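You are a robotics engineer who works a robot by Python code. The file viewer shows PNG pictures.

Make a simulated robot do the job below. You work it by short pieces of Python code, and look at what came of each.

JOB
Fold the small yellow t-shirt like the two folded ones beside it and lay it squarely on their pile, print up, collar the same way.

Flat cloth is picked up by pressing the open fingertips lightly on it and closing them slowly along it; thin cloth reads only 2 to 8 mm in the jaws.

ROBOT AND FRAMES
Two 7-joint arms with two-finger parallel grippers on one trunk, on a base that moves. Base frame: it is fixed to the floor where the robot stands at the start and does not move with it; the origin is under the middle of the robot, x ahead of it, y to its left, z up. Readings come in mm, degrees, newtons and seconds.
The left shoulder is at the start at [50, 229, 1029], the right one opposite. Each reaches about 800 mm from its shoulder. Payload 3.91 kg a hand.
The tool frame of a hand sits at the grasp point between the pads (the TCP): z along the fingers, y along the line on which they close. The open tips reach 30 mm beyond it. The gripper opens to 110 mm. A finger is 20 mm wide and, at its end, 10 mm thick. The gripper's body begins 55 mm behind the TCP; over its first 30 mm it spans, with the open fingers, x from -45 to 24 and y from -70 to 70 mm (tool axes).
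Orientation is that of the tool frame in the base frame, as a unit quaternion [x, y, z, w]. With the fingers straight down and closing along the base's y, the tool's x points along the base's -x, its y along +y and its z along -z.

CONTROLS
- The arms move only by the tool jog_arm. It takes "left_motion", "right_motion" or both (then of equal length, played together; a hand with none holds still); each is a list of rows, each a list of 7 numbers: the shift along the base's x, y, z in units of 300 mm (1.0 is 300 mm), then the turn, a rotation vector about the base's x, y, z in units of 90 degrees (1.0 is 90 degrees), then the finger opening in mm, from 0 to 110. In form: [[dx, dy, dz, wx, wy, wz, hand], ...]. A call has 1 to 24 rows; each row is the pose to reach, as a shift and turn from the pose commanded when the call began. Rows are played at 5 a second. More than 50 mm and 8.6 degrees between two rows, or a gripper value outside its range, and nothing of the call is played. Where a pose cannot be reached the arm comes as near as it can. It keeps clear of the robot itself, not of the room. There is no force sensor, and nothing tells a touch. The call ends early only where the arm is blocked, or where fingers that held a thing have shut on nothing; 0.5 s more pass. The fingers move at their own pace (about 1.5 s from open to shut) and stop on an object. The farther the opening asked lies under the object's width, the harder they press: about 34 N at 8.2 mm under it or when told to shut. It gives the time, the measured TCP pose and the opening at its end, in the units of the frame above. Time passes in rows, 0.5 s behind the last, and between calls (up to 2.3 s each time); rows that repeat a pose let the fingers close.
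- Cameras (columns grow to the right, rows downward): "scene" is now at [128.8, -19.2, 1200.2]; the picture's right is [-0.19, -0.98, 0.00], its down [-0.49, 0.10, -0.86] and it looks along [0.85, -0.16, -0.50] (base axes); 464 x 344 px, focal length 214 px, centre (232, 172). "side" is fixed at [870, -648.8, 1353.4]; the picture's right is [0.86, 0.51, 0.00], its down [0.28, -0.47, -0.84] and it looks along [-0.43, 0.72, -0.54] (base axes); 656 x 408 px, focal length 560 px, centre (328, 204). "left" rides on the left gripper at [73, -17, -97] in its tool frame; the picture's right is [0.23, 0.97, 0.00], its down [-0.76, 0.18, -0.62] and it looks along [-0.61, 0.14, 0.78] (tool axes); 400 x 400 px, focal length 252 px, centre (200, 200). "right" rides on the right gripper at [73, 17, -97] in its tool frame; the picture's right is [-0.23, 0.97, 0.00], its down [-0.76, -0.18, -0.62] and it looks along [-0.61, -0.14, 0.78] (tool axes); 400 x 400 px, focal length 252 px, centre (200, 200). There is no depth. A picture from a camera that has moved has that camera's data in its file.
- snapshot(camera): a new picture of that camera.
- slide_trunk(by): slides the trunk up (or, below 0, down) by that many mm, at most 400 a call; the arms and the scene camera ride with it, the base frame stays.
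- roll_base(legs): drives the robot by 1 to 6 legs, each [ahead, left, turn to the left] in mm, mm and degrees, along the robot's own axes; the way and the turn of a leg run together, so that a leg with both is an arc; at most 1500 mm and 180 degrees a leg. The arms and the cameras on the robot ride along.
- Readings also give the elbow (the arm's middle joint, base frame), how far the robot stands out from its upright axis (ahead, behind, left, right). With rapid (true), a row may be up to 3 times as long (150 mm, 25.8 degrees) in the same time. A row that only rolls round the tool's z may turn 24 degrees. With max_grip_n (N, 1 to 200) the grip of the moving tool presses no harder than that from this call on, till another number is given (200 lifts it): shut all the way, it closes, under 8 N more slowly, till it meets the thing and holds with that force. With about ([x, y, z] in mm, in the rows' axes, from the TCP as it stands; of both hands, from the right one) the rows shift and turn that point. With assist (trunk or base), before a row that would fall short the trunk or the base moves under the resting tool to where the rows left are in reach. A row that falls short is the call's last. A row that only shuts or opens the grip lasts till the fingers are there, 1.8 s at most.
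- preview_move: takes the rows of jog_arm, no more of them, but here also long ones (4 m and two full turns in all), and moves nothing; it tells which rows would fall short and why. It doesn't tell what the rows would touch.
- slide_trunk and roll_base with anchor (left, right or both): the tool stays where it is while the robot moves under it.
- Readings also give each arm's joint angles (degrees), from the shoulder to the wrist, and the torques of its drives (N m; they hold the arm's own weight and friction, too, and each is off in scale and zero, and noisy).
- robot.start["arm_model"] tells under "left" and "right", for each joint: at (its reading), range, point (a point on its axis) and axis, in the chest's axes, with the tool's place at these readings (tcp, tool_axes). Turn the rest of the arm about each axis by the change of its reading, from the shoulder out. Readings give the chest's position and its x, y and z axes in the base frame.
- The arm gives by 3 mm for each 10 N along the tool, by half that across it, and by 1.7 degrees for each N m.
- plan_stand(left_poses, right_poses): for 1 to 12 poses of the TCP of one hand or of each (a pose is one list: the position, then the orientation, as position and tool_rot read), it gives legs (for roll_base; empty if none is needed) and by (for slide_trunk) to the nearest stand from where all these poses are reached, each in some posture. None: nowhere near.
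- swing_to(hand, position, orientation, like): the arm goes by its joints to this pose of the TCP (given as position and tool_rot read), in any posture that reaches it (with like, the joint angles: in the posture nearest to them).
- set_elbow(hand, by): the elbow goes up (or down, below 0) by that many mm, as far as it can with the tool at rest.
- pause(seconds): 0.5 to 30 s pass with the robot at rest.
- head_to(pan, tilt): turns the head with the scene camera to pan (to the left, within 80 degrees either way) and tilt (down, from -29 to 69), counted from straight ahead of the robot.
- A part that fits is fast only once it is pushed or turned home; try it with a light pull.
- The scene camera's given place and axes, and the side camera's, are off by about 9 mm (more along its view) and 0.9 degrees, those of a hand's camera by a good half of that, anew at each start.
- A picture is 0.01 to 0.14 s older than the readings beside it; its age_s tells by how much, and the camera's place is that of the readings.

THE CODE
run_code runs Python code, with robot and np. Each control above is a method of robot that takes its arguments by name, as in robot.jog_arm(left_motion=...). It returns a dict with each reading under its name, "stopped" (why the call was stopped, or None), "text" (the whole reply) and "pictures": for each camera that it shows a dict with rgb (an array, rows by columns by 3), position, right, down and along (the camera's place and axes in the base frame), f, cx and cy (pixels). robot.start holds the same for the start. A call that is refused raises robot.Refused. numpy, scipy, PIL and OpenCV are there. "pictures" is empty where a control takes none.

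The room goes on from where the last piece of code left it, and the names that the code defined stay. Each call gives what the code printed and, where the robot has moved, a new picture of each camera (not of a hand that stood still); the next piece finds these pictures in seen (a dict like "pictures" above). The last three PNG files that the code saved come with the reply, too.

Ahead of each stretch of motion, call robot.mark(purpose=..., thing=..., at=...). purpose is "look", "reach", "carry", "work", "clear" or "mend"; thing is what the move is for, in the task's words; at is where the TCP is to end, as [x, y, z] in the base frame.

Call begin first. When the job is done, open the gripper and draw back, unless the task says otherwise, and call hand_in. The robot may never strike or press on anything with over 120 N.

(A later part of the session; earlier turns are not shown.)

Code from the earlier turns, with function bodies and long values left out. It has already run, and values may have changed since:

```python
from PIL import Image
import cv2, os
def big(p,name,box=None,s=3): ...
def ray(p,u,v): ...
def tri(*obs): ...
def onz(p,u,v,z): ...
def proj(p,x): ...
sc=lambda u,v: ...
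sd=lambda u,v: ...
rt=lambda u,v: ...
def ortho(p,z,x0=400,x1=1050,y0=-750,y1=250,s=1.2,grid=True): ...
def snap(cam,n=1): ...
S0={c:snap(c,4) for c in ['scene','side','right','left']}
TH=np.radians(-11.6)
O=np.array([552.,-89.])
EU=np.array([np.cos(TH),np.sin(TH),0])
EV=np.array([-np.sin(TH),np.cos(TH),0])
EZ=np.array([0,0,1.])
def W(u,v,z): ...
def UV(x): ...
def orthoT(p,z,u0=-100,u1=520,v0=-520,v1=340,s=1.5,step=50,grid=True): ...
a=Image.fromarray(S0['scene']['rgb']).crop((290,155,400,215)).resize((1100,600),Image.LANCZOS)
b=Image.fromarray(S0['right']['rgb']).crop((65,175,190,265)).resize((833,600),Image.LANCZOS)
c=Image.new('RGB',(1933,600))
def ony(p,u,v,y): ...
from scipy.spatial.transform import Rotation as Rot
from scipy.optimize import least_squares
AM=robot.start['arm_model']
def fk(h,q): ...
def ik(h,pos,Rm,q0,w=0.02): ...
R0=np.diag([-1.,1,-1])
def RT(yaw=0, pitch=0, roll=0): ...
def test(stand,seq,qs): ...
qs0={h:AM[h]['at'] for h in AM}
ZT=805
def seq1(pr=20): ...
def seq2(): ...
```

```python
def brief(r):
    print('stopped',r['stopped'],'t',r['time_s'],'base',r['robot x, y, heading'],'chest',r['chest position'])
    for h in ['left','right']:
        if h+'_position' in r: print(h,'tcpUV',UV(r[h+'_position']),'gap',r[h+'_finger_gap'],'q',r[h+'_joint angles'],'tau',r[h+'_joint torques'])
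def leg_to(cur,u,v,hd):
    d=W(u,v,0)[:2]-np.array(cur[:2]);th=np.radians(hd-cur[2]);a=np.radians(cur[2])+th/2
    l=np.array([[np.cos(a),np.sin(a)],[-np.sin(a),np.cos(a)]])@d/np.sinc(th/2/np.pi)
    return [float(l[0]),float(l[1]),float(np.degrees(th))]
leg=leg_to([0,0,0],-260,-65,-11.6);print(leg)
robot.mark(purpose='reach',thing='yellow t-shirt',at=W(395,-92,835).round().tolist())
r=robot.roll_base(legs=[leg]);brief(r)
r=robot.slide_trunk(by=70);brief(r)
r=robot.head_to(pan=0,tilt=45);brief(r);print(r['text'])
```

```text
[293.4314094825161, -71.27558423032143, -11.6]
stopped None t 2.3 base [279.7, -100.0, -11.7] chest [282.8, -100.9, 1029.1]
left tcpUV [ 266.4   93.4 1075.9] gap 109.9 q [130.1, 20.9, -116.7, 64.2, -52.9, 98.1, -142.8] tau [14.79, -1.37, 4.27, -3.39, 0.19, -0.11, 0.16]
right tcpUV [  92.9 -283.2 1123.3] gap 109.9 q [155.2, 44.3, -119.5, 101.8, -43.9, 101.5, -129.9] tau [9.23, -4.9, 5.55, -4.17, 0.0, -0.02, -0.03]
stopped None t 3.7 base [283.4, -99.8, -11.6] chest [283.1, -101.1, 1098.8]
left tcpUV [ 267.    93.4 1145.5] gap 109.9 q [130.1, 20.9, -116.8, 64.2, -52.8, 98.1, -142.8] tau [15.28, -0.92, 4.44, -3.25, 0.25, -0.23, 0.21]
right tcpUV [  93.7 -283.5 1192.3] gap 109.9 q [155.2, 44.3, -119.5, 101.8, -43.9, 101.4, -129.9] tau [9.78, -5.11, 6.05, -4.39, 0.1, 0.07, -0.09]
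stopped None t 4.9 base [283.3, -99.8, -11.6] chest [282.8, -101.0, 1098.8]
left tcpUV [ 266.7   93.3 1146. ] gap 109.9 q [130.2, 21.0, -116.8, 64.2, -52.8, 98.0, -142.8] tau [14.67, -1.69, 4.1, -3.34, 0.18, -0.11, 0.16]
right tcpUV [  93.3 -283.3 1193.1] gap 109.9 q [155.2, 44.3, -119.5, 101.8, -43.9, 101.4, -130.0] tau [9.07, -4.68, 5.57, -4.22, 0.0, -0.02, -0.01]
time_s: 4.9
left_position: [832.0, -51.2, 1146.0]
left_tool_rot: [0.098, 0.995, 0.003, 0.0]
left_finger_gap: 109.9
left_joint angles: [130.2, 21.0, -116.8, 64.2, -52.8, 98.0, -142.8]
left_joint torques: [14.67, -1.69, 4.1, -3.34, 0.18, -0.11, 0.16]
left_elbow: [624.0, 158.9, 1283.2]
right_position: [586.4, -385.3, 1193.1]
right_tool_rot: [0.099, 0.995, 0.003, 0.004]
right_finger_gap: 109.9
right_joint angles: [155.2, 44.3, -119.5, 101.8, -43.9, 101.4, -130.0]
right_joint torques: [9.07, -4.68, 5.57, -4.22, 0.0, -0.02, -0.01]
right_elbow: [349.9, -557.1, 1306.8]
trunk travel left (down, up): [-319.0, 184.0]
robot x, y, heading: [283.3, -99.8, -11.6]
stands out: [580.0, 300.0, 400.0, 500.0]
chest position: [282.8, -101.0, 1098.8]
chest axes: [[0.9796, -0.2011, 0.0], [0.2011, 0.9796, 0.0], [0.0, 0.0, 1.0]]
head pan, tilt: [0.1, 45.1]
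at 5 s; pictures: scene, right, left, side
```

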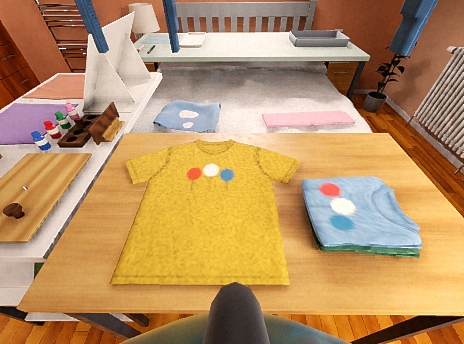

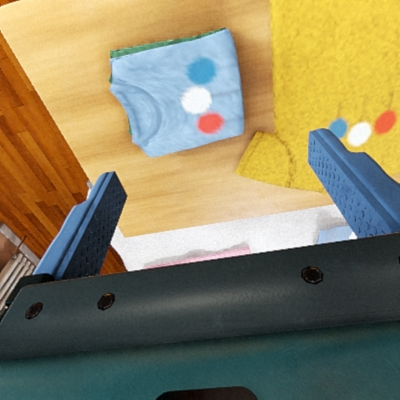

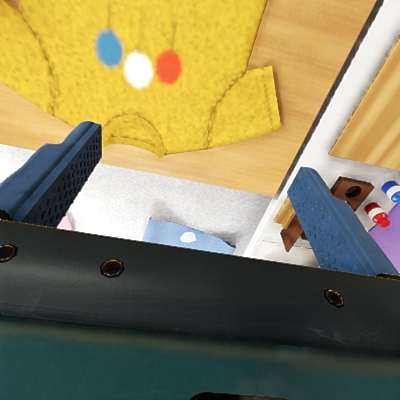

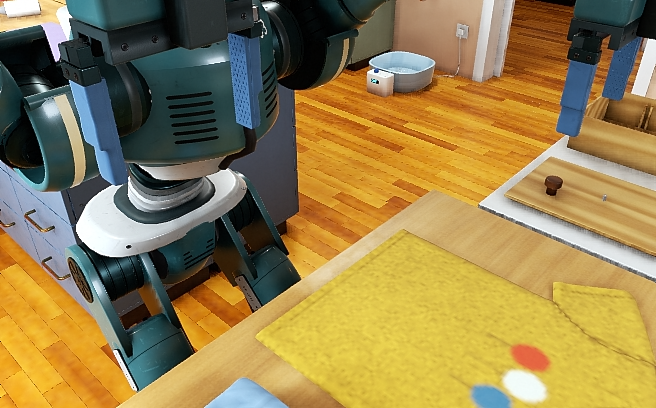

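```python
R1=r
S1={c:snap(c,4) for c in ['scene','side','right','left']}
big(S1['scene'],'a.png',(100,125,440,300),4)
big(S1['right'],'b.png',(90,0,400,210),4)
big(S1['left'],'c.png',(0,0,320,210),4)
```

```text
at 5 s; pictures: a.png, b.png, c.png
```

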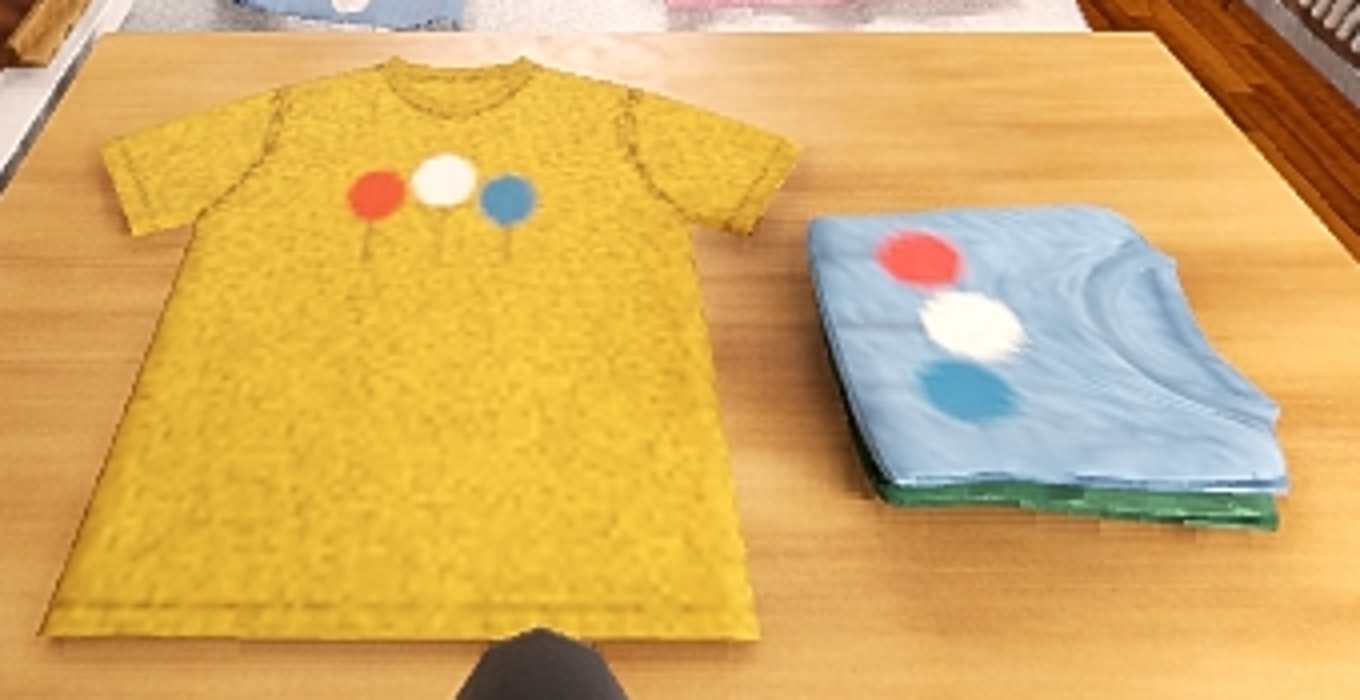

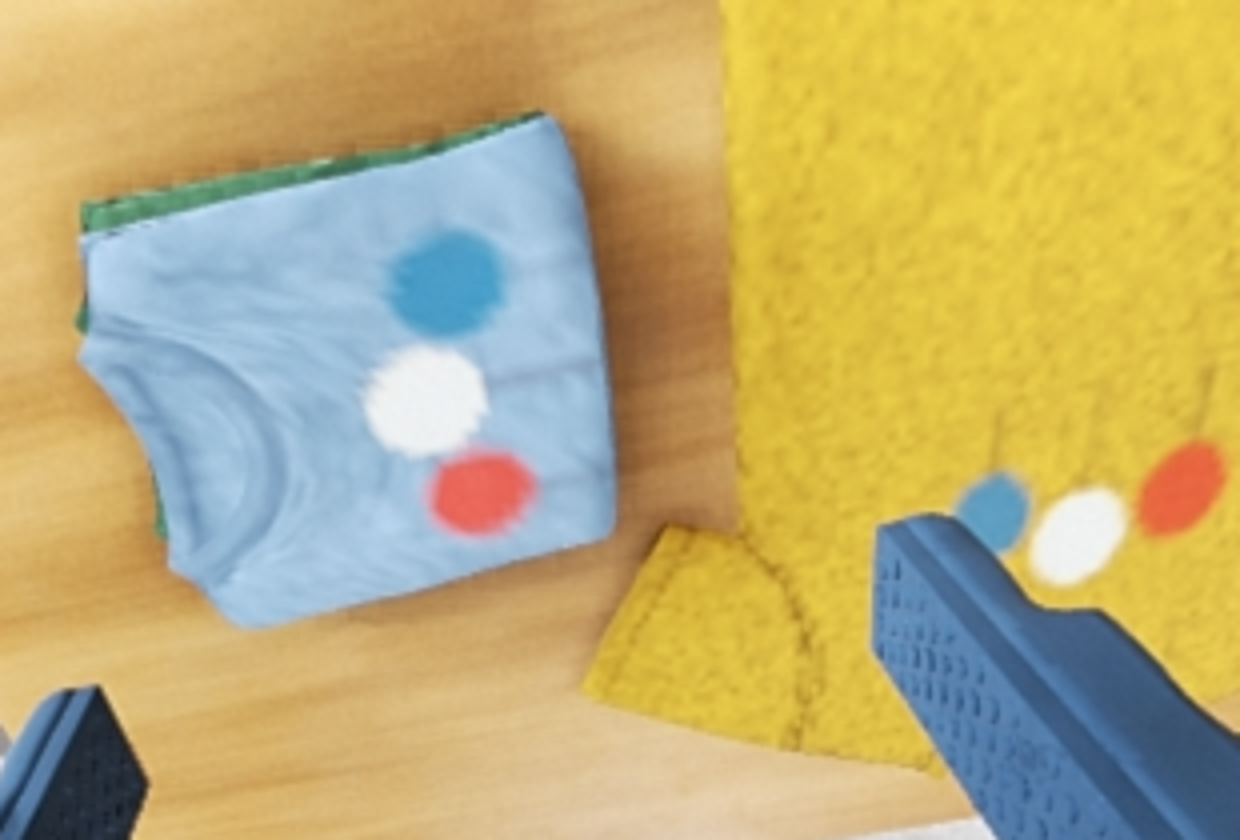

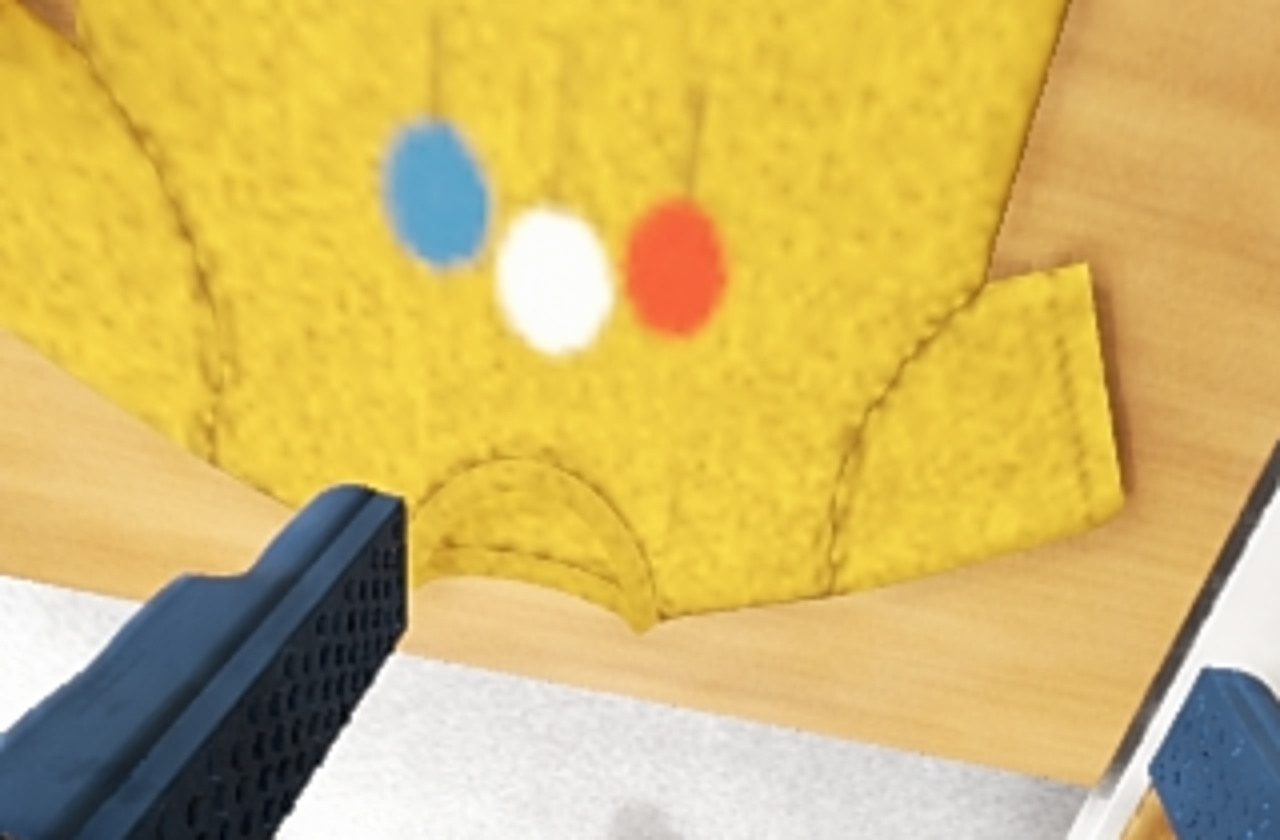

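```python
OBS=[]
def add(name,cam,p,u,v): OBS.append((name,cam,p,u,v))
s0=lambda n,u,v:add(n,'scene',S0['scene'],140+u/5,130+v/5)
d0=lambda n,u,v:add(n,'side',S0['side'],u/2,v/2)
r0=lambda n,u,v:add(n,'right',S0['right'],40+u/4,130+v/4)
s1=lambda n,u,v:add(n,'scene',S1['scene'],100+u/4,125+v/4)
r1=lambda n,u,v:add(n,'right',S1['right'],90+u/4,v/4)
l1=lambda n,u,v:add(n,'left',S1['left'],u/4,v/4)
s0('hemL',132,442);d0('hemL',808,458);add('hemL','left',S0['left'],133,100);s1('hemL',42,636)
s0('hemR',773,451);d0('hemR',511,676);r0('hemR',654,133);s1('hemR',759,639)
s0('red',397,181);d0('red',1061,714);s1('red',376,195);r1('red',1182,489);l1('red',676,268)
s0('white',459,172);d0('white',1049,772);s1('white',443,181);r1('white',1079,536);l1('white',554,281)
s0('blue',519,185);d0('blue',982,795);s1('blue',508,200);r1('blue',993,512);l1('blue',437,193)
s0('sLl',174,204);d0('sLl',1107,565);s1('sLl',133,236);l1('sLl',1087,263)
s0('sLu',137,151);d0('sLu',1257,582);s1('sLu',101,148);l1('sLu',1127,515)
s0('sRl',750,207);r0('sRl',597,481);s1('sRl',752,235);r1('sRl',667,524)
s0('sRu',791,151);s1('sRu',803,147);r1('sRu',581,692)
d0('apL',1106,602);s1('apL',193,223);l1('apL',987,283)
s1('apR',692,224);r1('apR',741,535);l1('apR',76,42)
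s1('neckL',394,57);l1('neckL',641,634);s0('neckL',402,95)
s1('shR',637,89);r1('shR',797,750);l1('shR',214,464)
s1('shL',283,89);l1('shL',832,595)
s0('pW',950,241);r0('pW',401,411);s1('pW',972,325);r1('pW',425,401)
s0('pR',901,199);r0('pR',439,468);s1('pR',920,259);r1('pR',481,492)
s0('pB',949,274);r0('pB',422,354);s1('pB',967,392);r1('pB',446,283)
s1('pNeckNear',1280,411);r1('pNeckNear',77,354);s0('pNeckNear',1229,295)
s1('pNeckFar',1174,260);r1('pNeckFar',169,568)
s1('pBotNR',1277,530);r1('pBotNR',82,204);s0('pBotNR',1238,389);r0('pBotNR',133,230)
s1('tFL',100,33);l1('tFL',1095,786);s0('tFL',122,82)
s1('tFR',1152,33);s0('tFR',1124,81)
add('tNL','scene',S0['scene'],102,232);d0('tNL',866,379);add('tNL','scene',S1['scene'],18,309.5)
cams=['scene','side','left','right']
def corr(cam,p,C=None):
    c=(C or CAL)[cam];B=np.stack([p['right'],p['down'],p['along']],1)
    B2=B@Rot.from_rotvec(np.radians(c[3:])).as_matrix()
    q=dict(p);q['position']=p['position']+B@c[:3];q['right'],q['down'],q['along']=B2.T;return q
def bundle():
    names=sorted({o[0] for o in OBS})
    X0=np.array([tri(*[(o[2],o[3],o[4]) for o in OBS if o[0]==n])[0] for n in names])
    flat=[i for i,n in enumerate(names) if n[0] not in 'pt']
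    def f(x):
        C={c:x[6*i:6*i+6] for i,c in enumerate(cams)};X=x[25:].reshape(-1,3);res=[]
        for n,cam,p,u,v in OBS: res+=list((proj(corr(cam,p,C),X[names.index(n)])-[u,v])/0.6)
        for c in cams:
            k=1 if c in('scene','side') else 0.6
            res+=list(C[c][:3]/(np.array([4,4,7])*k))+list(C[c][3:]/(0.55*k))
        res+=list((X[flat,2]-x[24])/1.5)
        return np.array(res)
    s=least_squares(f,np.r_[np.zeros(24),805,X0.ravel()],loss='soft_l1')
    cov=np.linalg.inv(s.jac.T@s.jac)
    print('zcloth',s.x[24],'+-',np.sqrt(cov[24,24]),'rms px',np.sqrt(np.mean(s.fun[:2*len(OBS)]**2))*0.6)
    return {c:s.x[6*i:6*i+6] for i,c in enumerate(cams)},dict(zip(names,s.x[25:].reshape(-1,3)))
CAL,LM=bundle()
for c in CAL: print(c,CAL[c].round(2))
for n in LM: print(n,UV(LM[n]))
Image.fromarray(orthoT(corr('scene',S1['scene']),UV(LM['white'])[2])).save('o1.png')
Image.fromarray(orthoT(corr('right',S1['right']),UV(LM['pW'])[2]-5,u0=0,u1=320,v0=-520,v1=-180,s=3,step=20)).save('o2.png')
```

```text
zcloth 804.1693425620417 +- 2.327157595026608 rms px 0.32667527068276486
scene [-3.63  3.39 17.75  0.07 -0.37  0.15]
side [ 0.01 -1.82 -8.17 -0.23 -0.03  0.11]
left [-0.    0.59 -0.46  0.07 -0.31  0.13]
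right [-2.38  0.28 -1.92  0.14 -0.29 -0.34]
apL [263.1 168.5 803.2]
apR [ 263.1 -167.6  803.8]
blue [280.2 -43.4 805.7]
hemL [  1.4 166.7 804.1]
hemR [   1.2 -165.7  803. ]
neckL [450.9  55.1 803.7]
pB [ 108.4 -287.   840.2]
pBotNR [  51.5 -432.1  804.9]
pNeckFar [ 205.  -449.4  831. ]
pNeckNear [ 101.8 -448.7  832.3]
pR [ 197.5 -290.7  840.4]
pW [ 153.1 -306.4  836.7]
red [286.5  47.3 804.6]
sLl [247.5 204.4 805.2]
sLu [336.7 260.6 804.7]
sRl [ 248.5 -205.   805.6]
sRu [ 339.  -260.2  804. ]
shL [409.  141.4 803.8]
shR [ 409.4 -140.   803.3]
tFL [493.  316.5 797.5]
tFR [ 485.9 -594.6  800.7]
tNL [-38.3 316.7 796.9]
white [301.5   1.  804.1]
at 5 s; pictures: o1.png, o2.png
```

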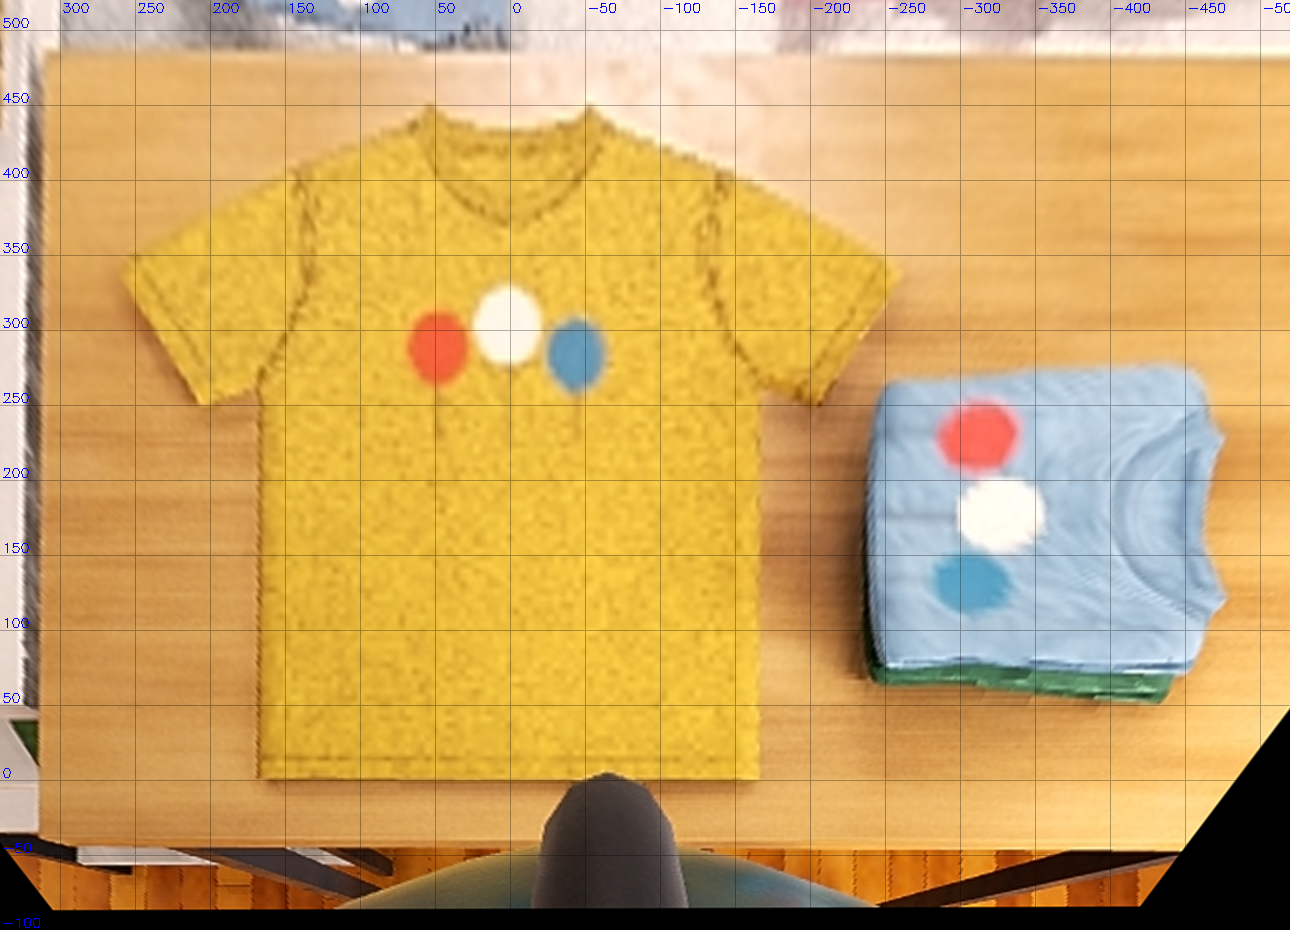

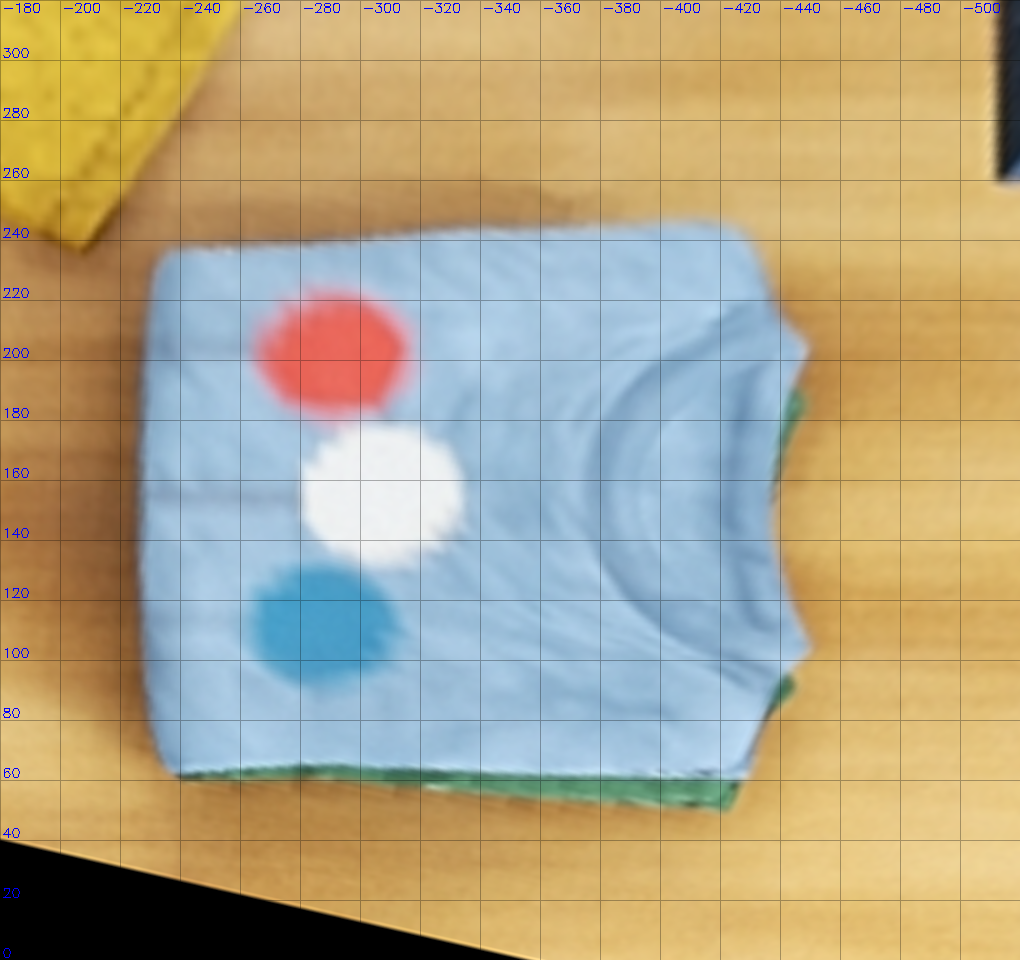

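```python
from scipy.spatial.transform import Slerp
TB=np.stack([EU,EV,EZ],1)   # table axes in base
CMD={}
def sync(r,hs=('left','right')):
    for h in hs: CMD[h]=(np.array(r[h+'_position'],float),Rot.from_quat(r[h+'_tool_rot']),r[h+'_finger_gap'])
sync(R1)
def pose(k):  # k=(u,v,z of fingertips, yaw,pitch,roll,gap)
    R=TB@RT(*k[3:6]);return W(*k[:3])-30*R[:,2],Rot.from_matrix(R),float(k[6])
def rows(h,ks):
    p0,r0_,_=CMD[h];out=[]
    for k in ks:
        p,R,g=pose(k);out.append([*((p-p0)/300),*((R*r0_.inv()).as_rotvec(degrees=True)/90),g])
    return [[float(x) for x in o] for o in out]
def lin(a,b,n,ease=False):
    t=np.arange(1,n+1)/n
    if ease: t=0.5*t+0.5*(0.5-0.5*np.cos(np.pi*t))
    return [np.array(a,float)*(1-s)+np.array(b,float)*s for s in t]
KEY={}
def curkey(h,r):
    R=TB.T@Rot.from_quat(r[h+'_tool_rot']).as_matrix()
    return np.r_[UV(np.array(r[h+'_position'])+30*(TB@R)[:,2])],R
def chk(rw):
    a=np.array([[0]*7]+rw);d=np.linalg.norm(np.diff(a[:,:3],axis=0),axis=1)*300
    R=Rot.from_rotvec(a[:,3:6]*90,degrees=True);w=np.degrees((R[1:]*R[:-1].inv()).magnitude())
    return round(d.max(),1),round(w.max(),1)
def go(L=None,Rr=None,preview=False,quiet=False,**kw):
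    global LAST
    a={}
    if L is not None: a['left_motion']=rows('left',L)
    if Rr is not None: a['right_motion']=rows('right',Rr)
    if preview:
        print({k:chk(v) for k,v in a.items()});print(robot.preview_move(**a)['text']);return
    r=robot.jog_arm(**a,**kw);LAST=r
    for h,ks in(('left',L),('right',Rr)):
        if ks is not None:
            if r['stopped']: sync(r,[h])
            else: CMD[h]=pose(ks[-1])
            KEY[h]=np.array(ks[-1],float)
    if not quiet:
        print('stopped',r['stopped'],'t',r['time_s'])
        for h,ks in(('left',L),('right',Rr)):
            if ks is not None: print(h,'tip',curkey(h,r)[0],'want',np.round(ks[-1][:3],1),'gap',r[h+'_finger_gap'],'q',r[h+'_joint angles'],'tau',r[h+'_joint torques'])
        if r['stopped']: print(r['text'])
    return r
KEY['left']=np.r_[curkey('left',R1)[0],0,0,0,110];KEY['right']=np.r_[curkey('right',R1)[0],0,0,0,110]
L=lin(KEY['left'],(16,-92,822,180,0,0,50),22)
Rr=lin(KEY['right'],(404,-92,826,0,20,0,50),22,True)
go(L,Rr,preview=True)
```

```text
{'left_motion': (np.float64(19.5), np.float64(8.2)), 'right_motion': (np.float64(28.7), np.float64(1.2))}
every row is in reach
at 5 s; pictures: scene, side
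```

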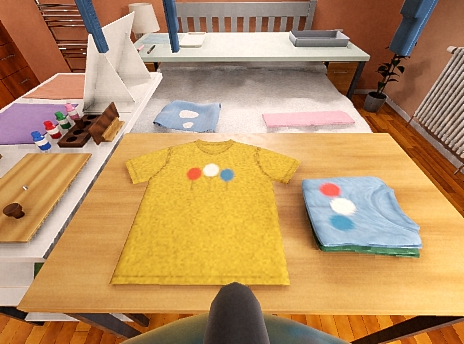

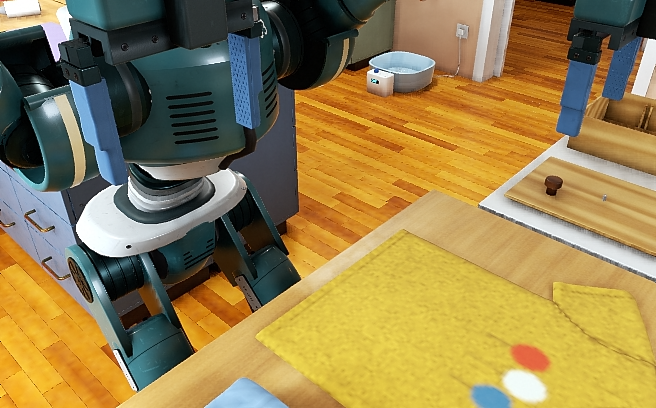

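```python
robot.mark(purpose='reach',thing='yellow t-shirt',at=pose((404,-92,802,0,20,0,50))[0].round().tolist())
r=go(L,Rr)
print(r['left_elbow'],r['right_elbow'])
```

```text
stopped None t 9.8
left tip [ 15.9 -91.6 822. ] want [ 16. -92. 822.] gap 49.9 q [137.8, -18.0, -134.6, 118.6, -45.6, 26.6, 87.4] tau [9.76, 4.89, 1.8, -2.15, 0.19, -0.16, 0.12]
right tip [404.5 -92.  826.6] want [404. -92. 826.] gap 49.9 q [96.6, -3.7, -126.8, 43.2, -71.7, 56.3, -134.2] tau [19.6, 0.97, 4.15, -3.27, -0.29, -0.35, 0.07]
[556.9, -35.1, 1303.9] [593.9, -362.0, 1122.1]
at 10 s; pictures: scene, right, left, side
```

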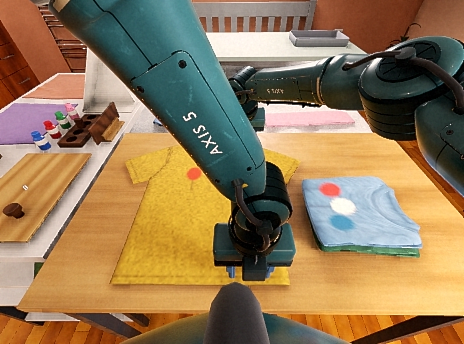

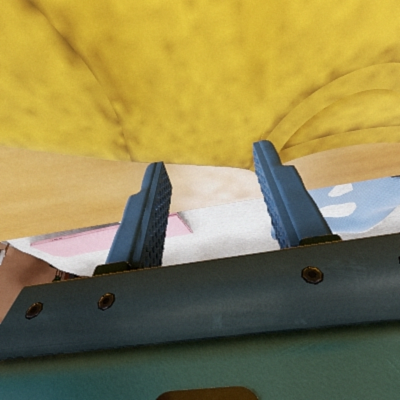

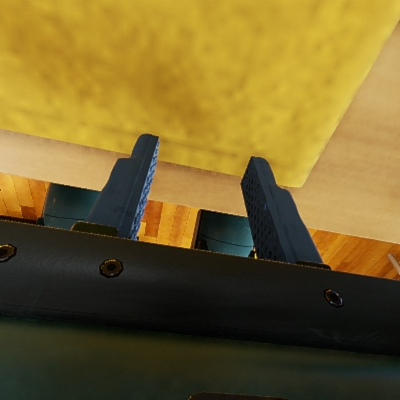

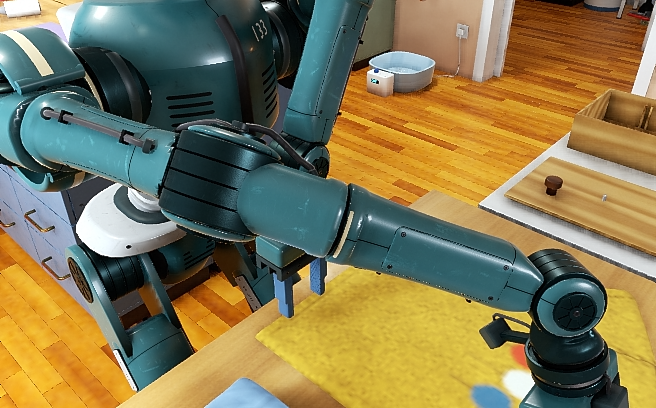

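```python
S2={c:snap(c,3) for c in ['right','left','side']}
def tipcorners(h,r,gap=None):
    R=Rot.from_quat(r[h+'_tool_rot']).as_matrix();p=np.array(r[h+'_position']);g=(gap or r[h+'_finger_gap'])/2
    return [[p+R@np.array([x,s*y,30]) for x,y in[(-10,g),(10,g),(10,g+10),(-10,g+10)]] for s in(1,-1)]
def overlay(cam,p,polys,s=3):
    q=corr(cam,p);im=cv2.resize(p['rgb'],None,fx=s,fy=s,interpolation=cv2.INTER_CUBIC)
    for pl,col in polys: cv2.polylines(im,[np.array([proj(q,x)*s for x in pl]).round().astype('i4')],True,col,1)
    return im
outline=[LM[n] for n in ['hemL','hemR','apR','sRl','sRu','shR']]+[W(440,-63,804),W(451,-54,804),W(433,0,804)]+[LM[n] for n in['neckL','shL','sLu','sLl','apL']]
dense=np.vstack([np.linspace(outline[i],outline[(i+1)%len(outline)],30) for i in range(len(outline))])
for h in ['left','right']:
    tc=tipcorners(h,r);q=corr(h,S2[h])
    im=overlay(h,S2[h],[(t,(255,0,0)) for t in tc]+[([np.r_[x[:2],802] for x in t],(0,255,0)) for t in tc])
    for x in dense:
        if (x-q['position'])@q['along']>30: cv2.circle(im,tuple((proj(q,x)*3).round().astype(int).tolist()),2,(0,0,255),-1)
    Image.fromarray(im[:750]).save(h+'.png')
```

```text
at 10 s; pictures: left.png, right.png
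```

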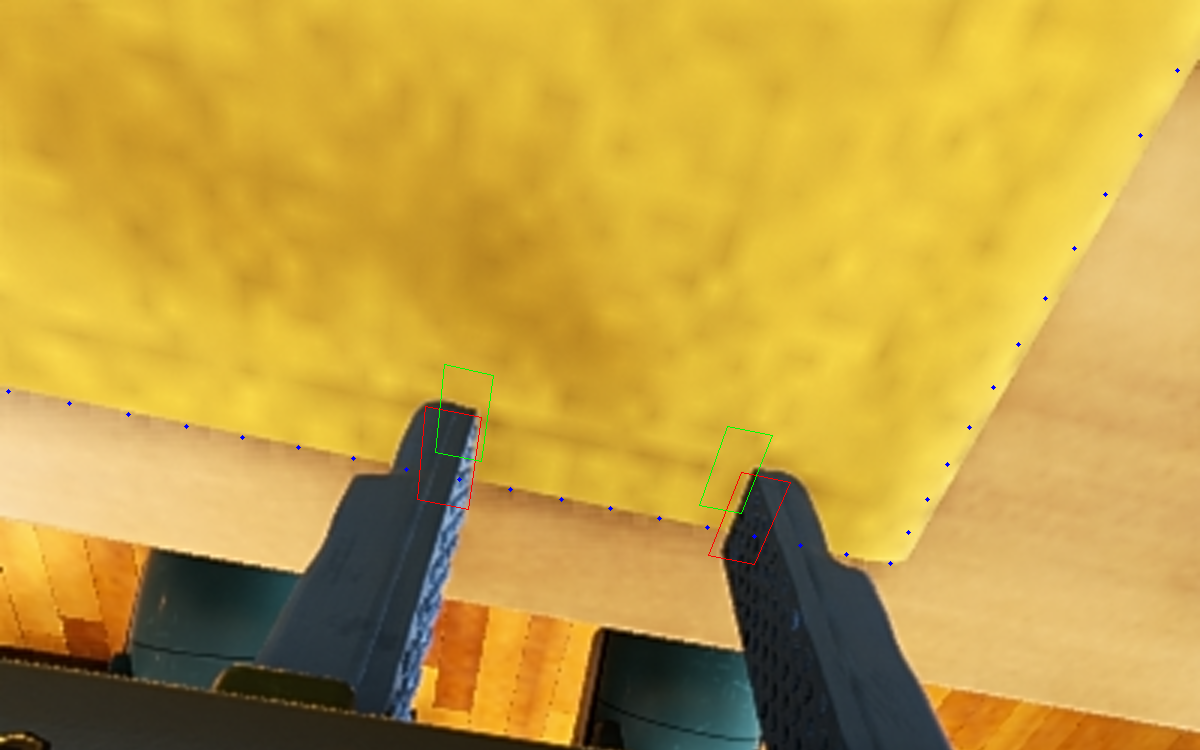

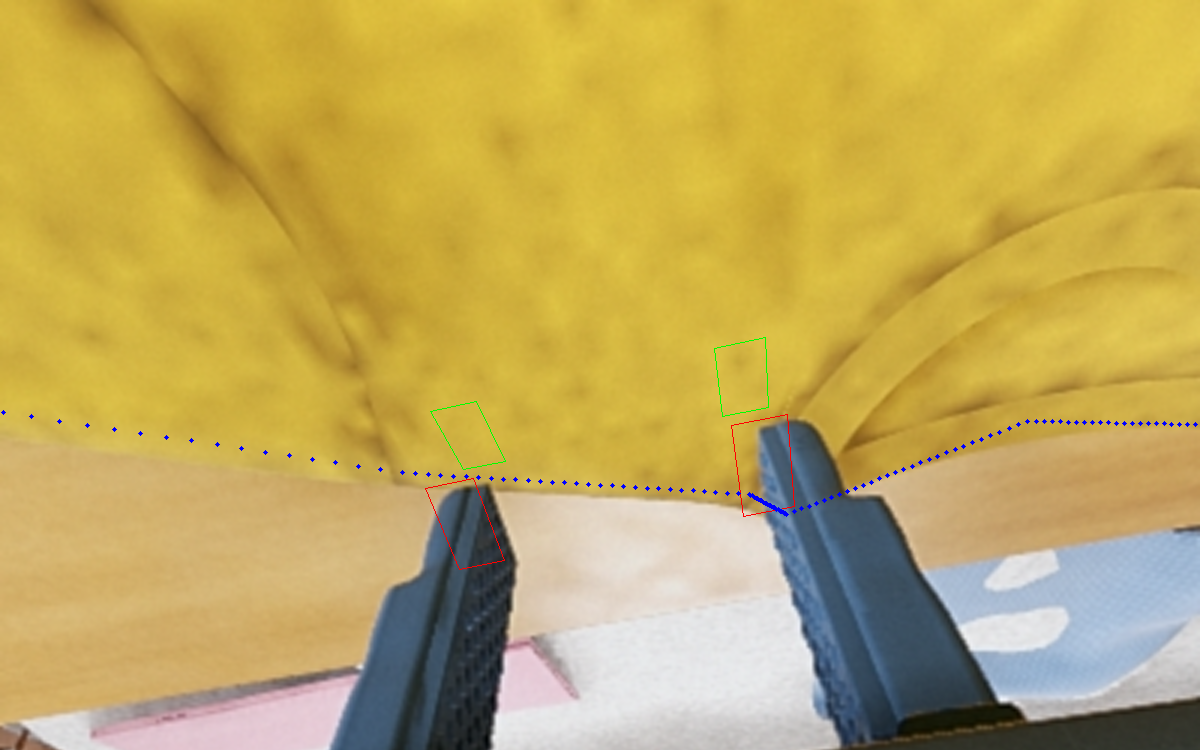

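```python
Rfree=r
L=lin(KEY['left'],(16,-92,806,180,0,0,50),2)+lin((16,-92,806,180,0,0,50),(16,-92,800,180,0,0,50),2)
Rr=lin(KEY['right'],(404,-93,809,0,20,0,50),2)+lin((404,-93,809,0,20,0,50),(404,-93,803,0,20,0,50),2)
r=go(L,Rr)
def jac(h,r):
    q=np.array(r[h+'_joint angles']);p0,R0_,_=fk(h,q);J=[]
    for i in range(7):
        d=q.copy();d[i]+=0.01;p,R,_=fk(h,d)
        J.append(np.r_[(p-p0)/1000,Rot.from_matrix(R@R0_.T).as_rotvec()]/np.radians(0.01))
    return np.array(J).T
def force(h,r,r0):
    J=jac(h,r)[:3];dt=np.array(r[h+'_joint torques'])-np.array(r0[h+'_joint torques'])
    return (-np.linalg.lstsq(J.T,dt,rcond=None)[0]).round(1)
for h in['left','right']: print(h,force(h,r,Rfree),r[h+'_position'],CMD[h][0].round(1))
```

```text
stopped None t 10.9
left tip [ 15.7 -91.8 802.5] want [ 16. -92. 800.] gap 49.9 q [132.7, -18.3, -135.6, 117.6, -54.8, 26.5, 94.9] tau [8.16, 2.58, 1.51, -1.86, 0.11, -0.34, 0.22]
right tip [404.4 -92.8 808.6] want [404. -93. 803.] gap 49.9 q [93.1, -3.2, -123.7, 42.1, -76.7, 55.9, -133.5] tau [13.82, 0.48, 3.07, -1.83, -0.01, -0.33, -0.04]
left [-0.   1.9  9.3] [548.8, -182.1, 832.5] [ 549.2 -182.3  830. ]
right [-2.5 -1.6 10.5] [919.4, -259.1, 836.8] [ 919.  -259.3  831.2]
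at 11 s; pictures: scene, right, left, side
```

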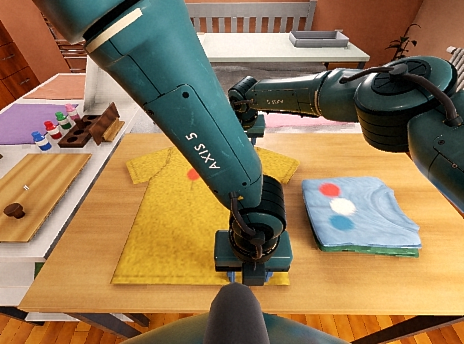

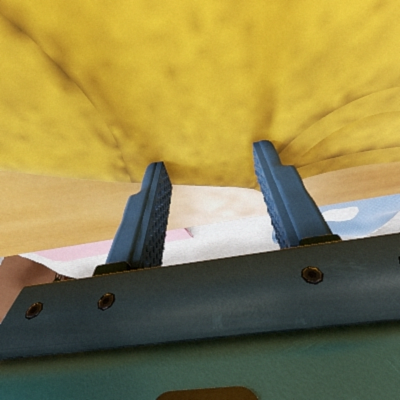

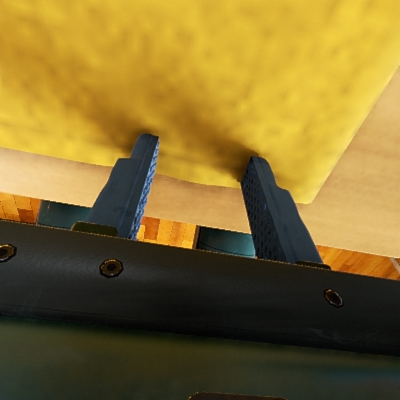

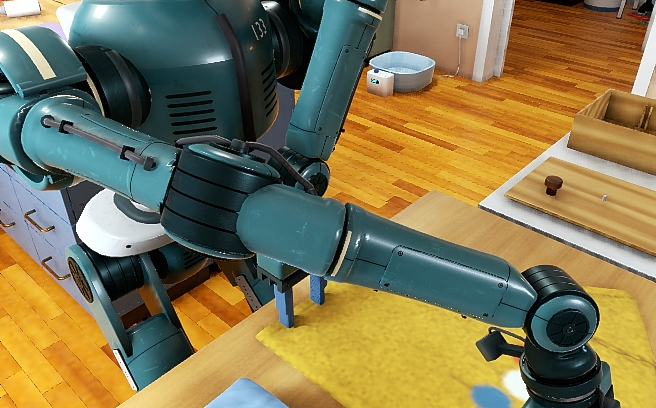

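```python
gs=[44,38,32,26,20,14,7,0,0]
L=[(16,-92,800.5,180,0,0,g) for g in gs];Rr=[(404,-93,805,0,20,0,g) for g in gs]
r=go(L,Rr)
for h in['left','right']: print(h,force(h,r,Rfree))
```

```text
stopped None t 14.9
left tip [ 16.7 -92.7 802.6] want [ 16.  -92.  800.5] gap 3.6 q [131.7, -17.0, -135.0, 117.5, -56.7, 27.6, 96.2] tau [8.95, 3.16, 1.16, -0.9, 0.17, 0.1, 0.16]
right tip [404.6 -92.5 808.9] want [404 -93 805] gap 3.6 q [93.4, -3.1, -123.7, 42.5, -77.0, 55.8, -133.1] tau [15.91, 1.11, 2.75, -2.78, -0.23, 0.1, -0.01]
left [ 1.2 -1.3  4.5]
right [-1.2  0.4  6.6]
at 15 s; pictures: scene, right, left, side
```

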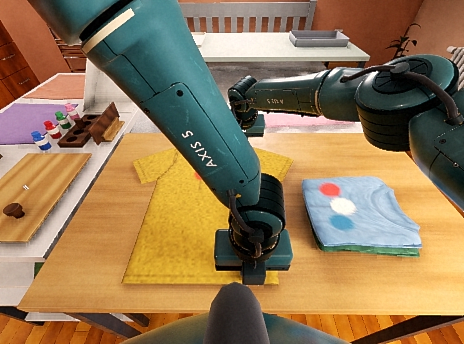

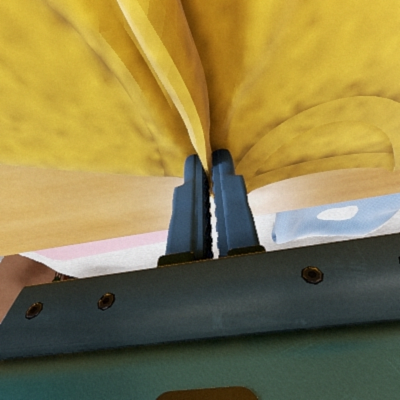

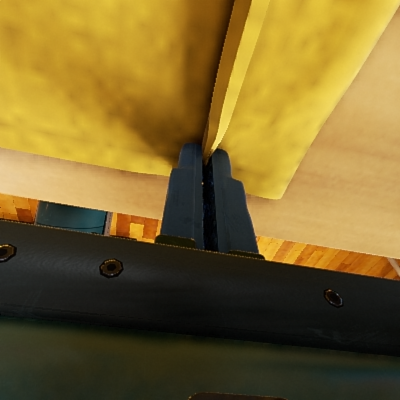

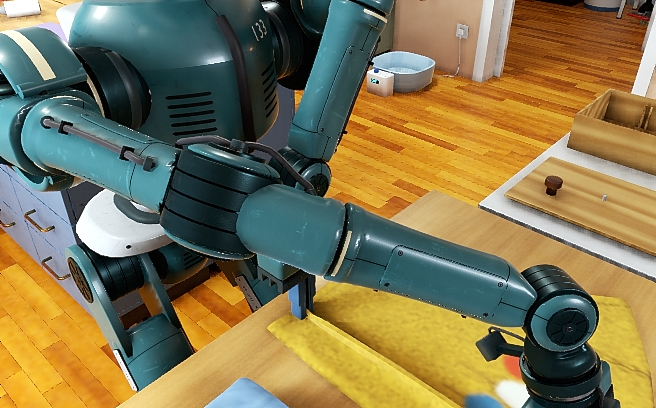

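```python
HALF=194
def pair(cu,cv,z,psi,roll,half=None,g=0):
    half=half or HALF
    e=np.array([np.cos(np.radians(psi)),np.sin(np.radians(psi))])
    l=np.array([cu,cv])-half*e;rr=np.array([cu,cv])+half*e
    return (l[0],l[1],z,180+psi,0,-roll,g),(rr[0],rr[1],z+6,psi,20,roll,g)
def pairs(ks):
    p=[pair(*k) for k in ks];return [a for a,b in p],[b for a,b in p]
ks=lin((210,-92,802,0,0),(210,-85,850,0,0),3)+lin((210,-85,850,0,0),(203,-45,1010,-22,0),7)
ks2=lin(ks[-1],(185,0,1130,-55,8),6)+lin((185,0,1130,-55,8),(185,26,1165,-90,15),6)
go(*pairs(ks+ks2),preview=True)
robot.mark(purpose='work',thing='yellow t-shirt',at=pose(pair(*ks2[-1])[1])[0].round().tolist())
r=go(*pairs(ks))
```

```text
{'left_motion': (np.float64(31.4), np.float64(5.9)), 'right_motion': (np.float64(26.8), np.float64(5.9))}
every row is in reach
stopped None t 17.7
left tip [  23.    28.1 1010.5] want [  23.1   27.7 1010. ] gap 3.4 q [144.5, 31.0, -115.5, 128.4, -48.1, 70.6, 57.2] tau [8.21, -1.91, 3.54, -3.53, 0.18, -0.17, 0.19]
right tip [ 383.1 -118.1 1016.2] want [ 382.9 -117.7 1016. ] gap 3.6 q [114.8, -0.9, -118.5, 46.6, -70.7, 79.1, -115.4] tau [18.01, 1.96, 4.65, -4.22, -0.34, -0.12, 0.01]
at 18 s; pictures: scene, right, left, side
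```

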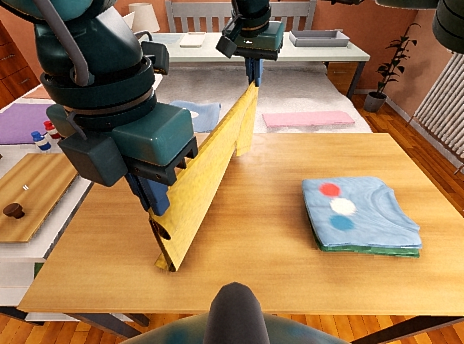

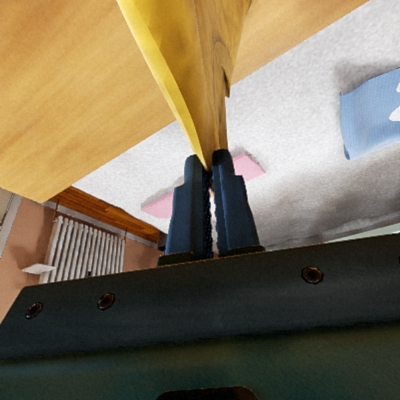

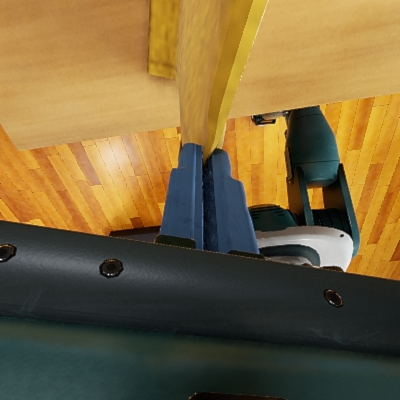

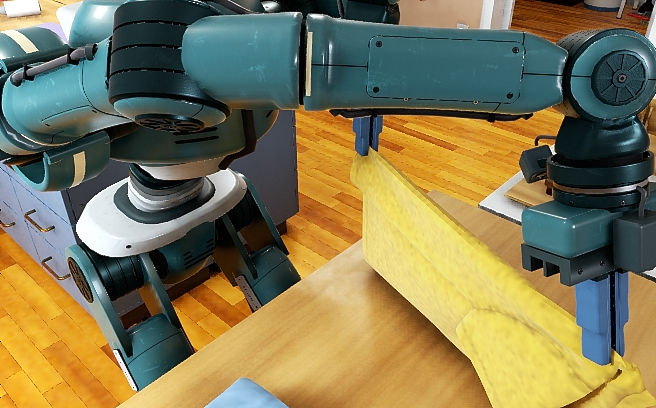

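```python
S3={c:snap(c,3) for c in ['scene','side']}
big(S3['scene'],'a.png',(120,50,290,290),4)
big(S3['side'],'b.png',(320,110,656,408),3)
```

```text
at 19 s; pictures: a.png, b.png
```

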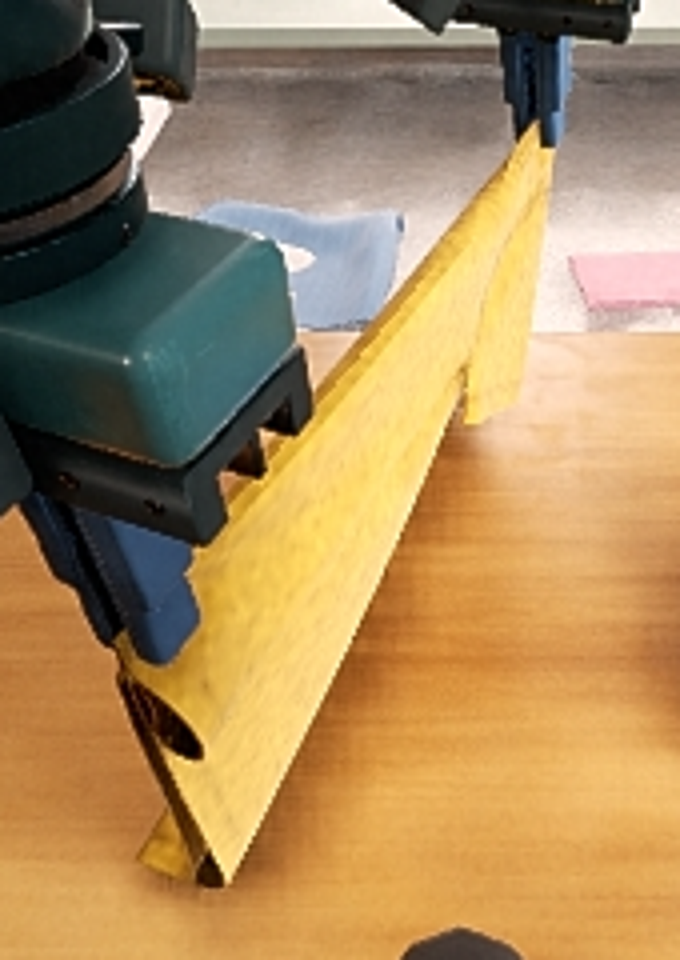

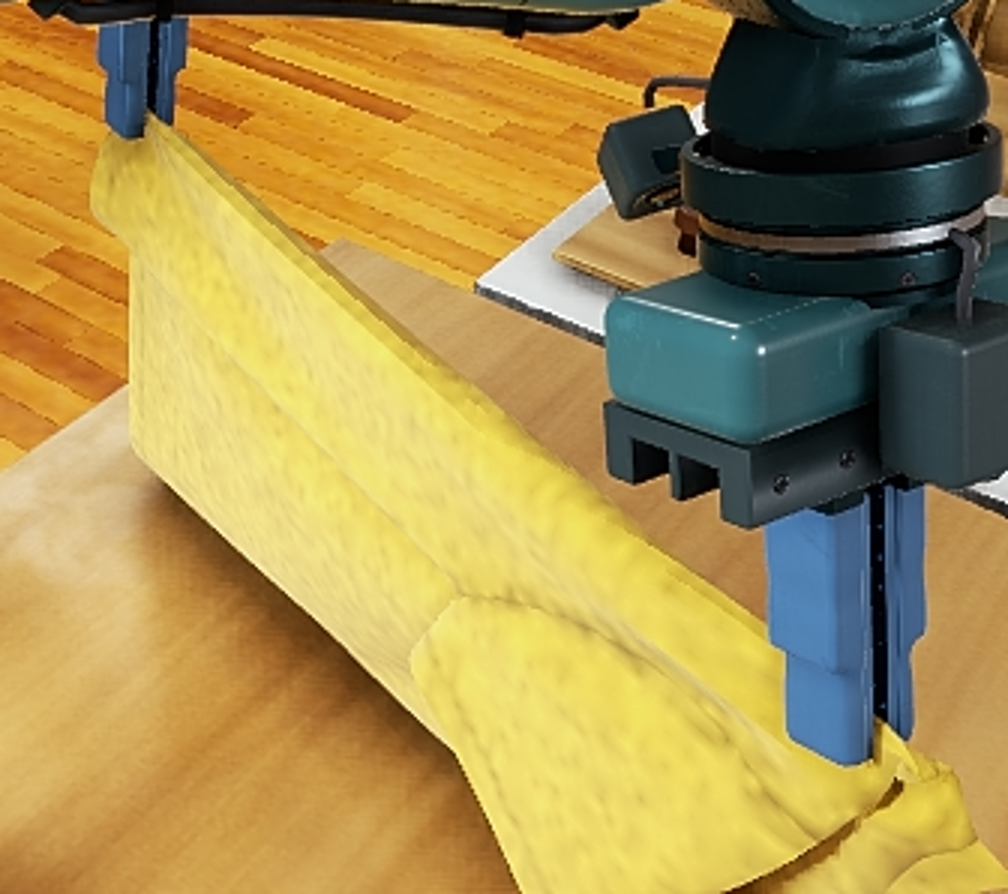

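```python
q=corr('scene',S3['scene'])
for n,(a,b) in {'bend outer':(228,886),'corner on table':(138,862),'bend inner':(196,878)}.items(): print(n,UV(onz(q,120+a/4,50+b/4,803)))
S3['left']=snap('left',3);S3['right']=snap('right',3)
ql=corr('left',S3['left']);print('left cam corner',UV(onz(ql,149,72,803)),UV(onz(ql,176,79,803)))
qs=corr('side',S3['side']);print('side bend',UV(onz(qs,320+131/3,110+450/3,808)))
big(S3['scene'],'a.png',(135,195,205,285),10)
big(S3['left'],'b.png',(120,0,300,200),4)
big(S3['right'],'c.png',(100,0,300,200),4)
```

```text
bend outer [ 24.4  47.6 803. ]
corner on table [ 35.8  94.1 803. ]
bend inner [ 28.1  63.9 803. ]
left cam corner [ 38.2  89.1 803. ] [ 25.4  58.5 803. ]
side bend [  7.2  52.9 808. ]
at 19 s; pictures: a.png, b.png, c.png
```

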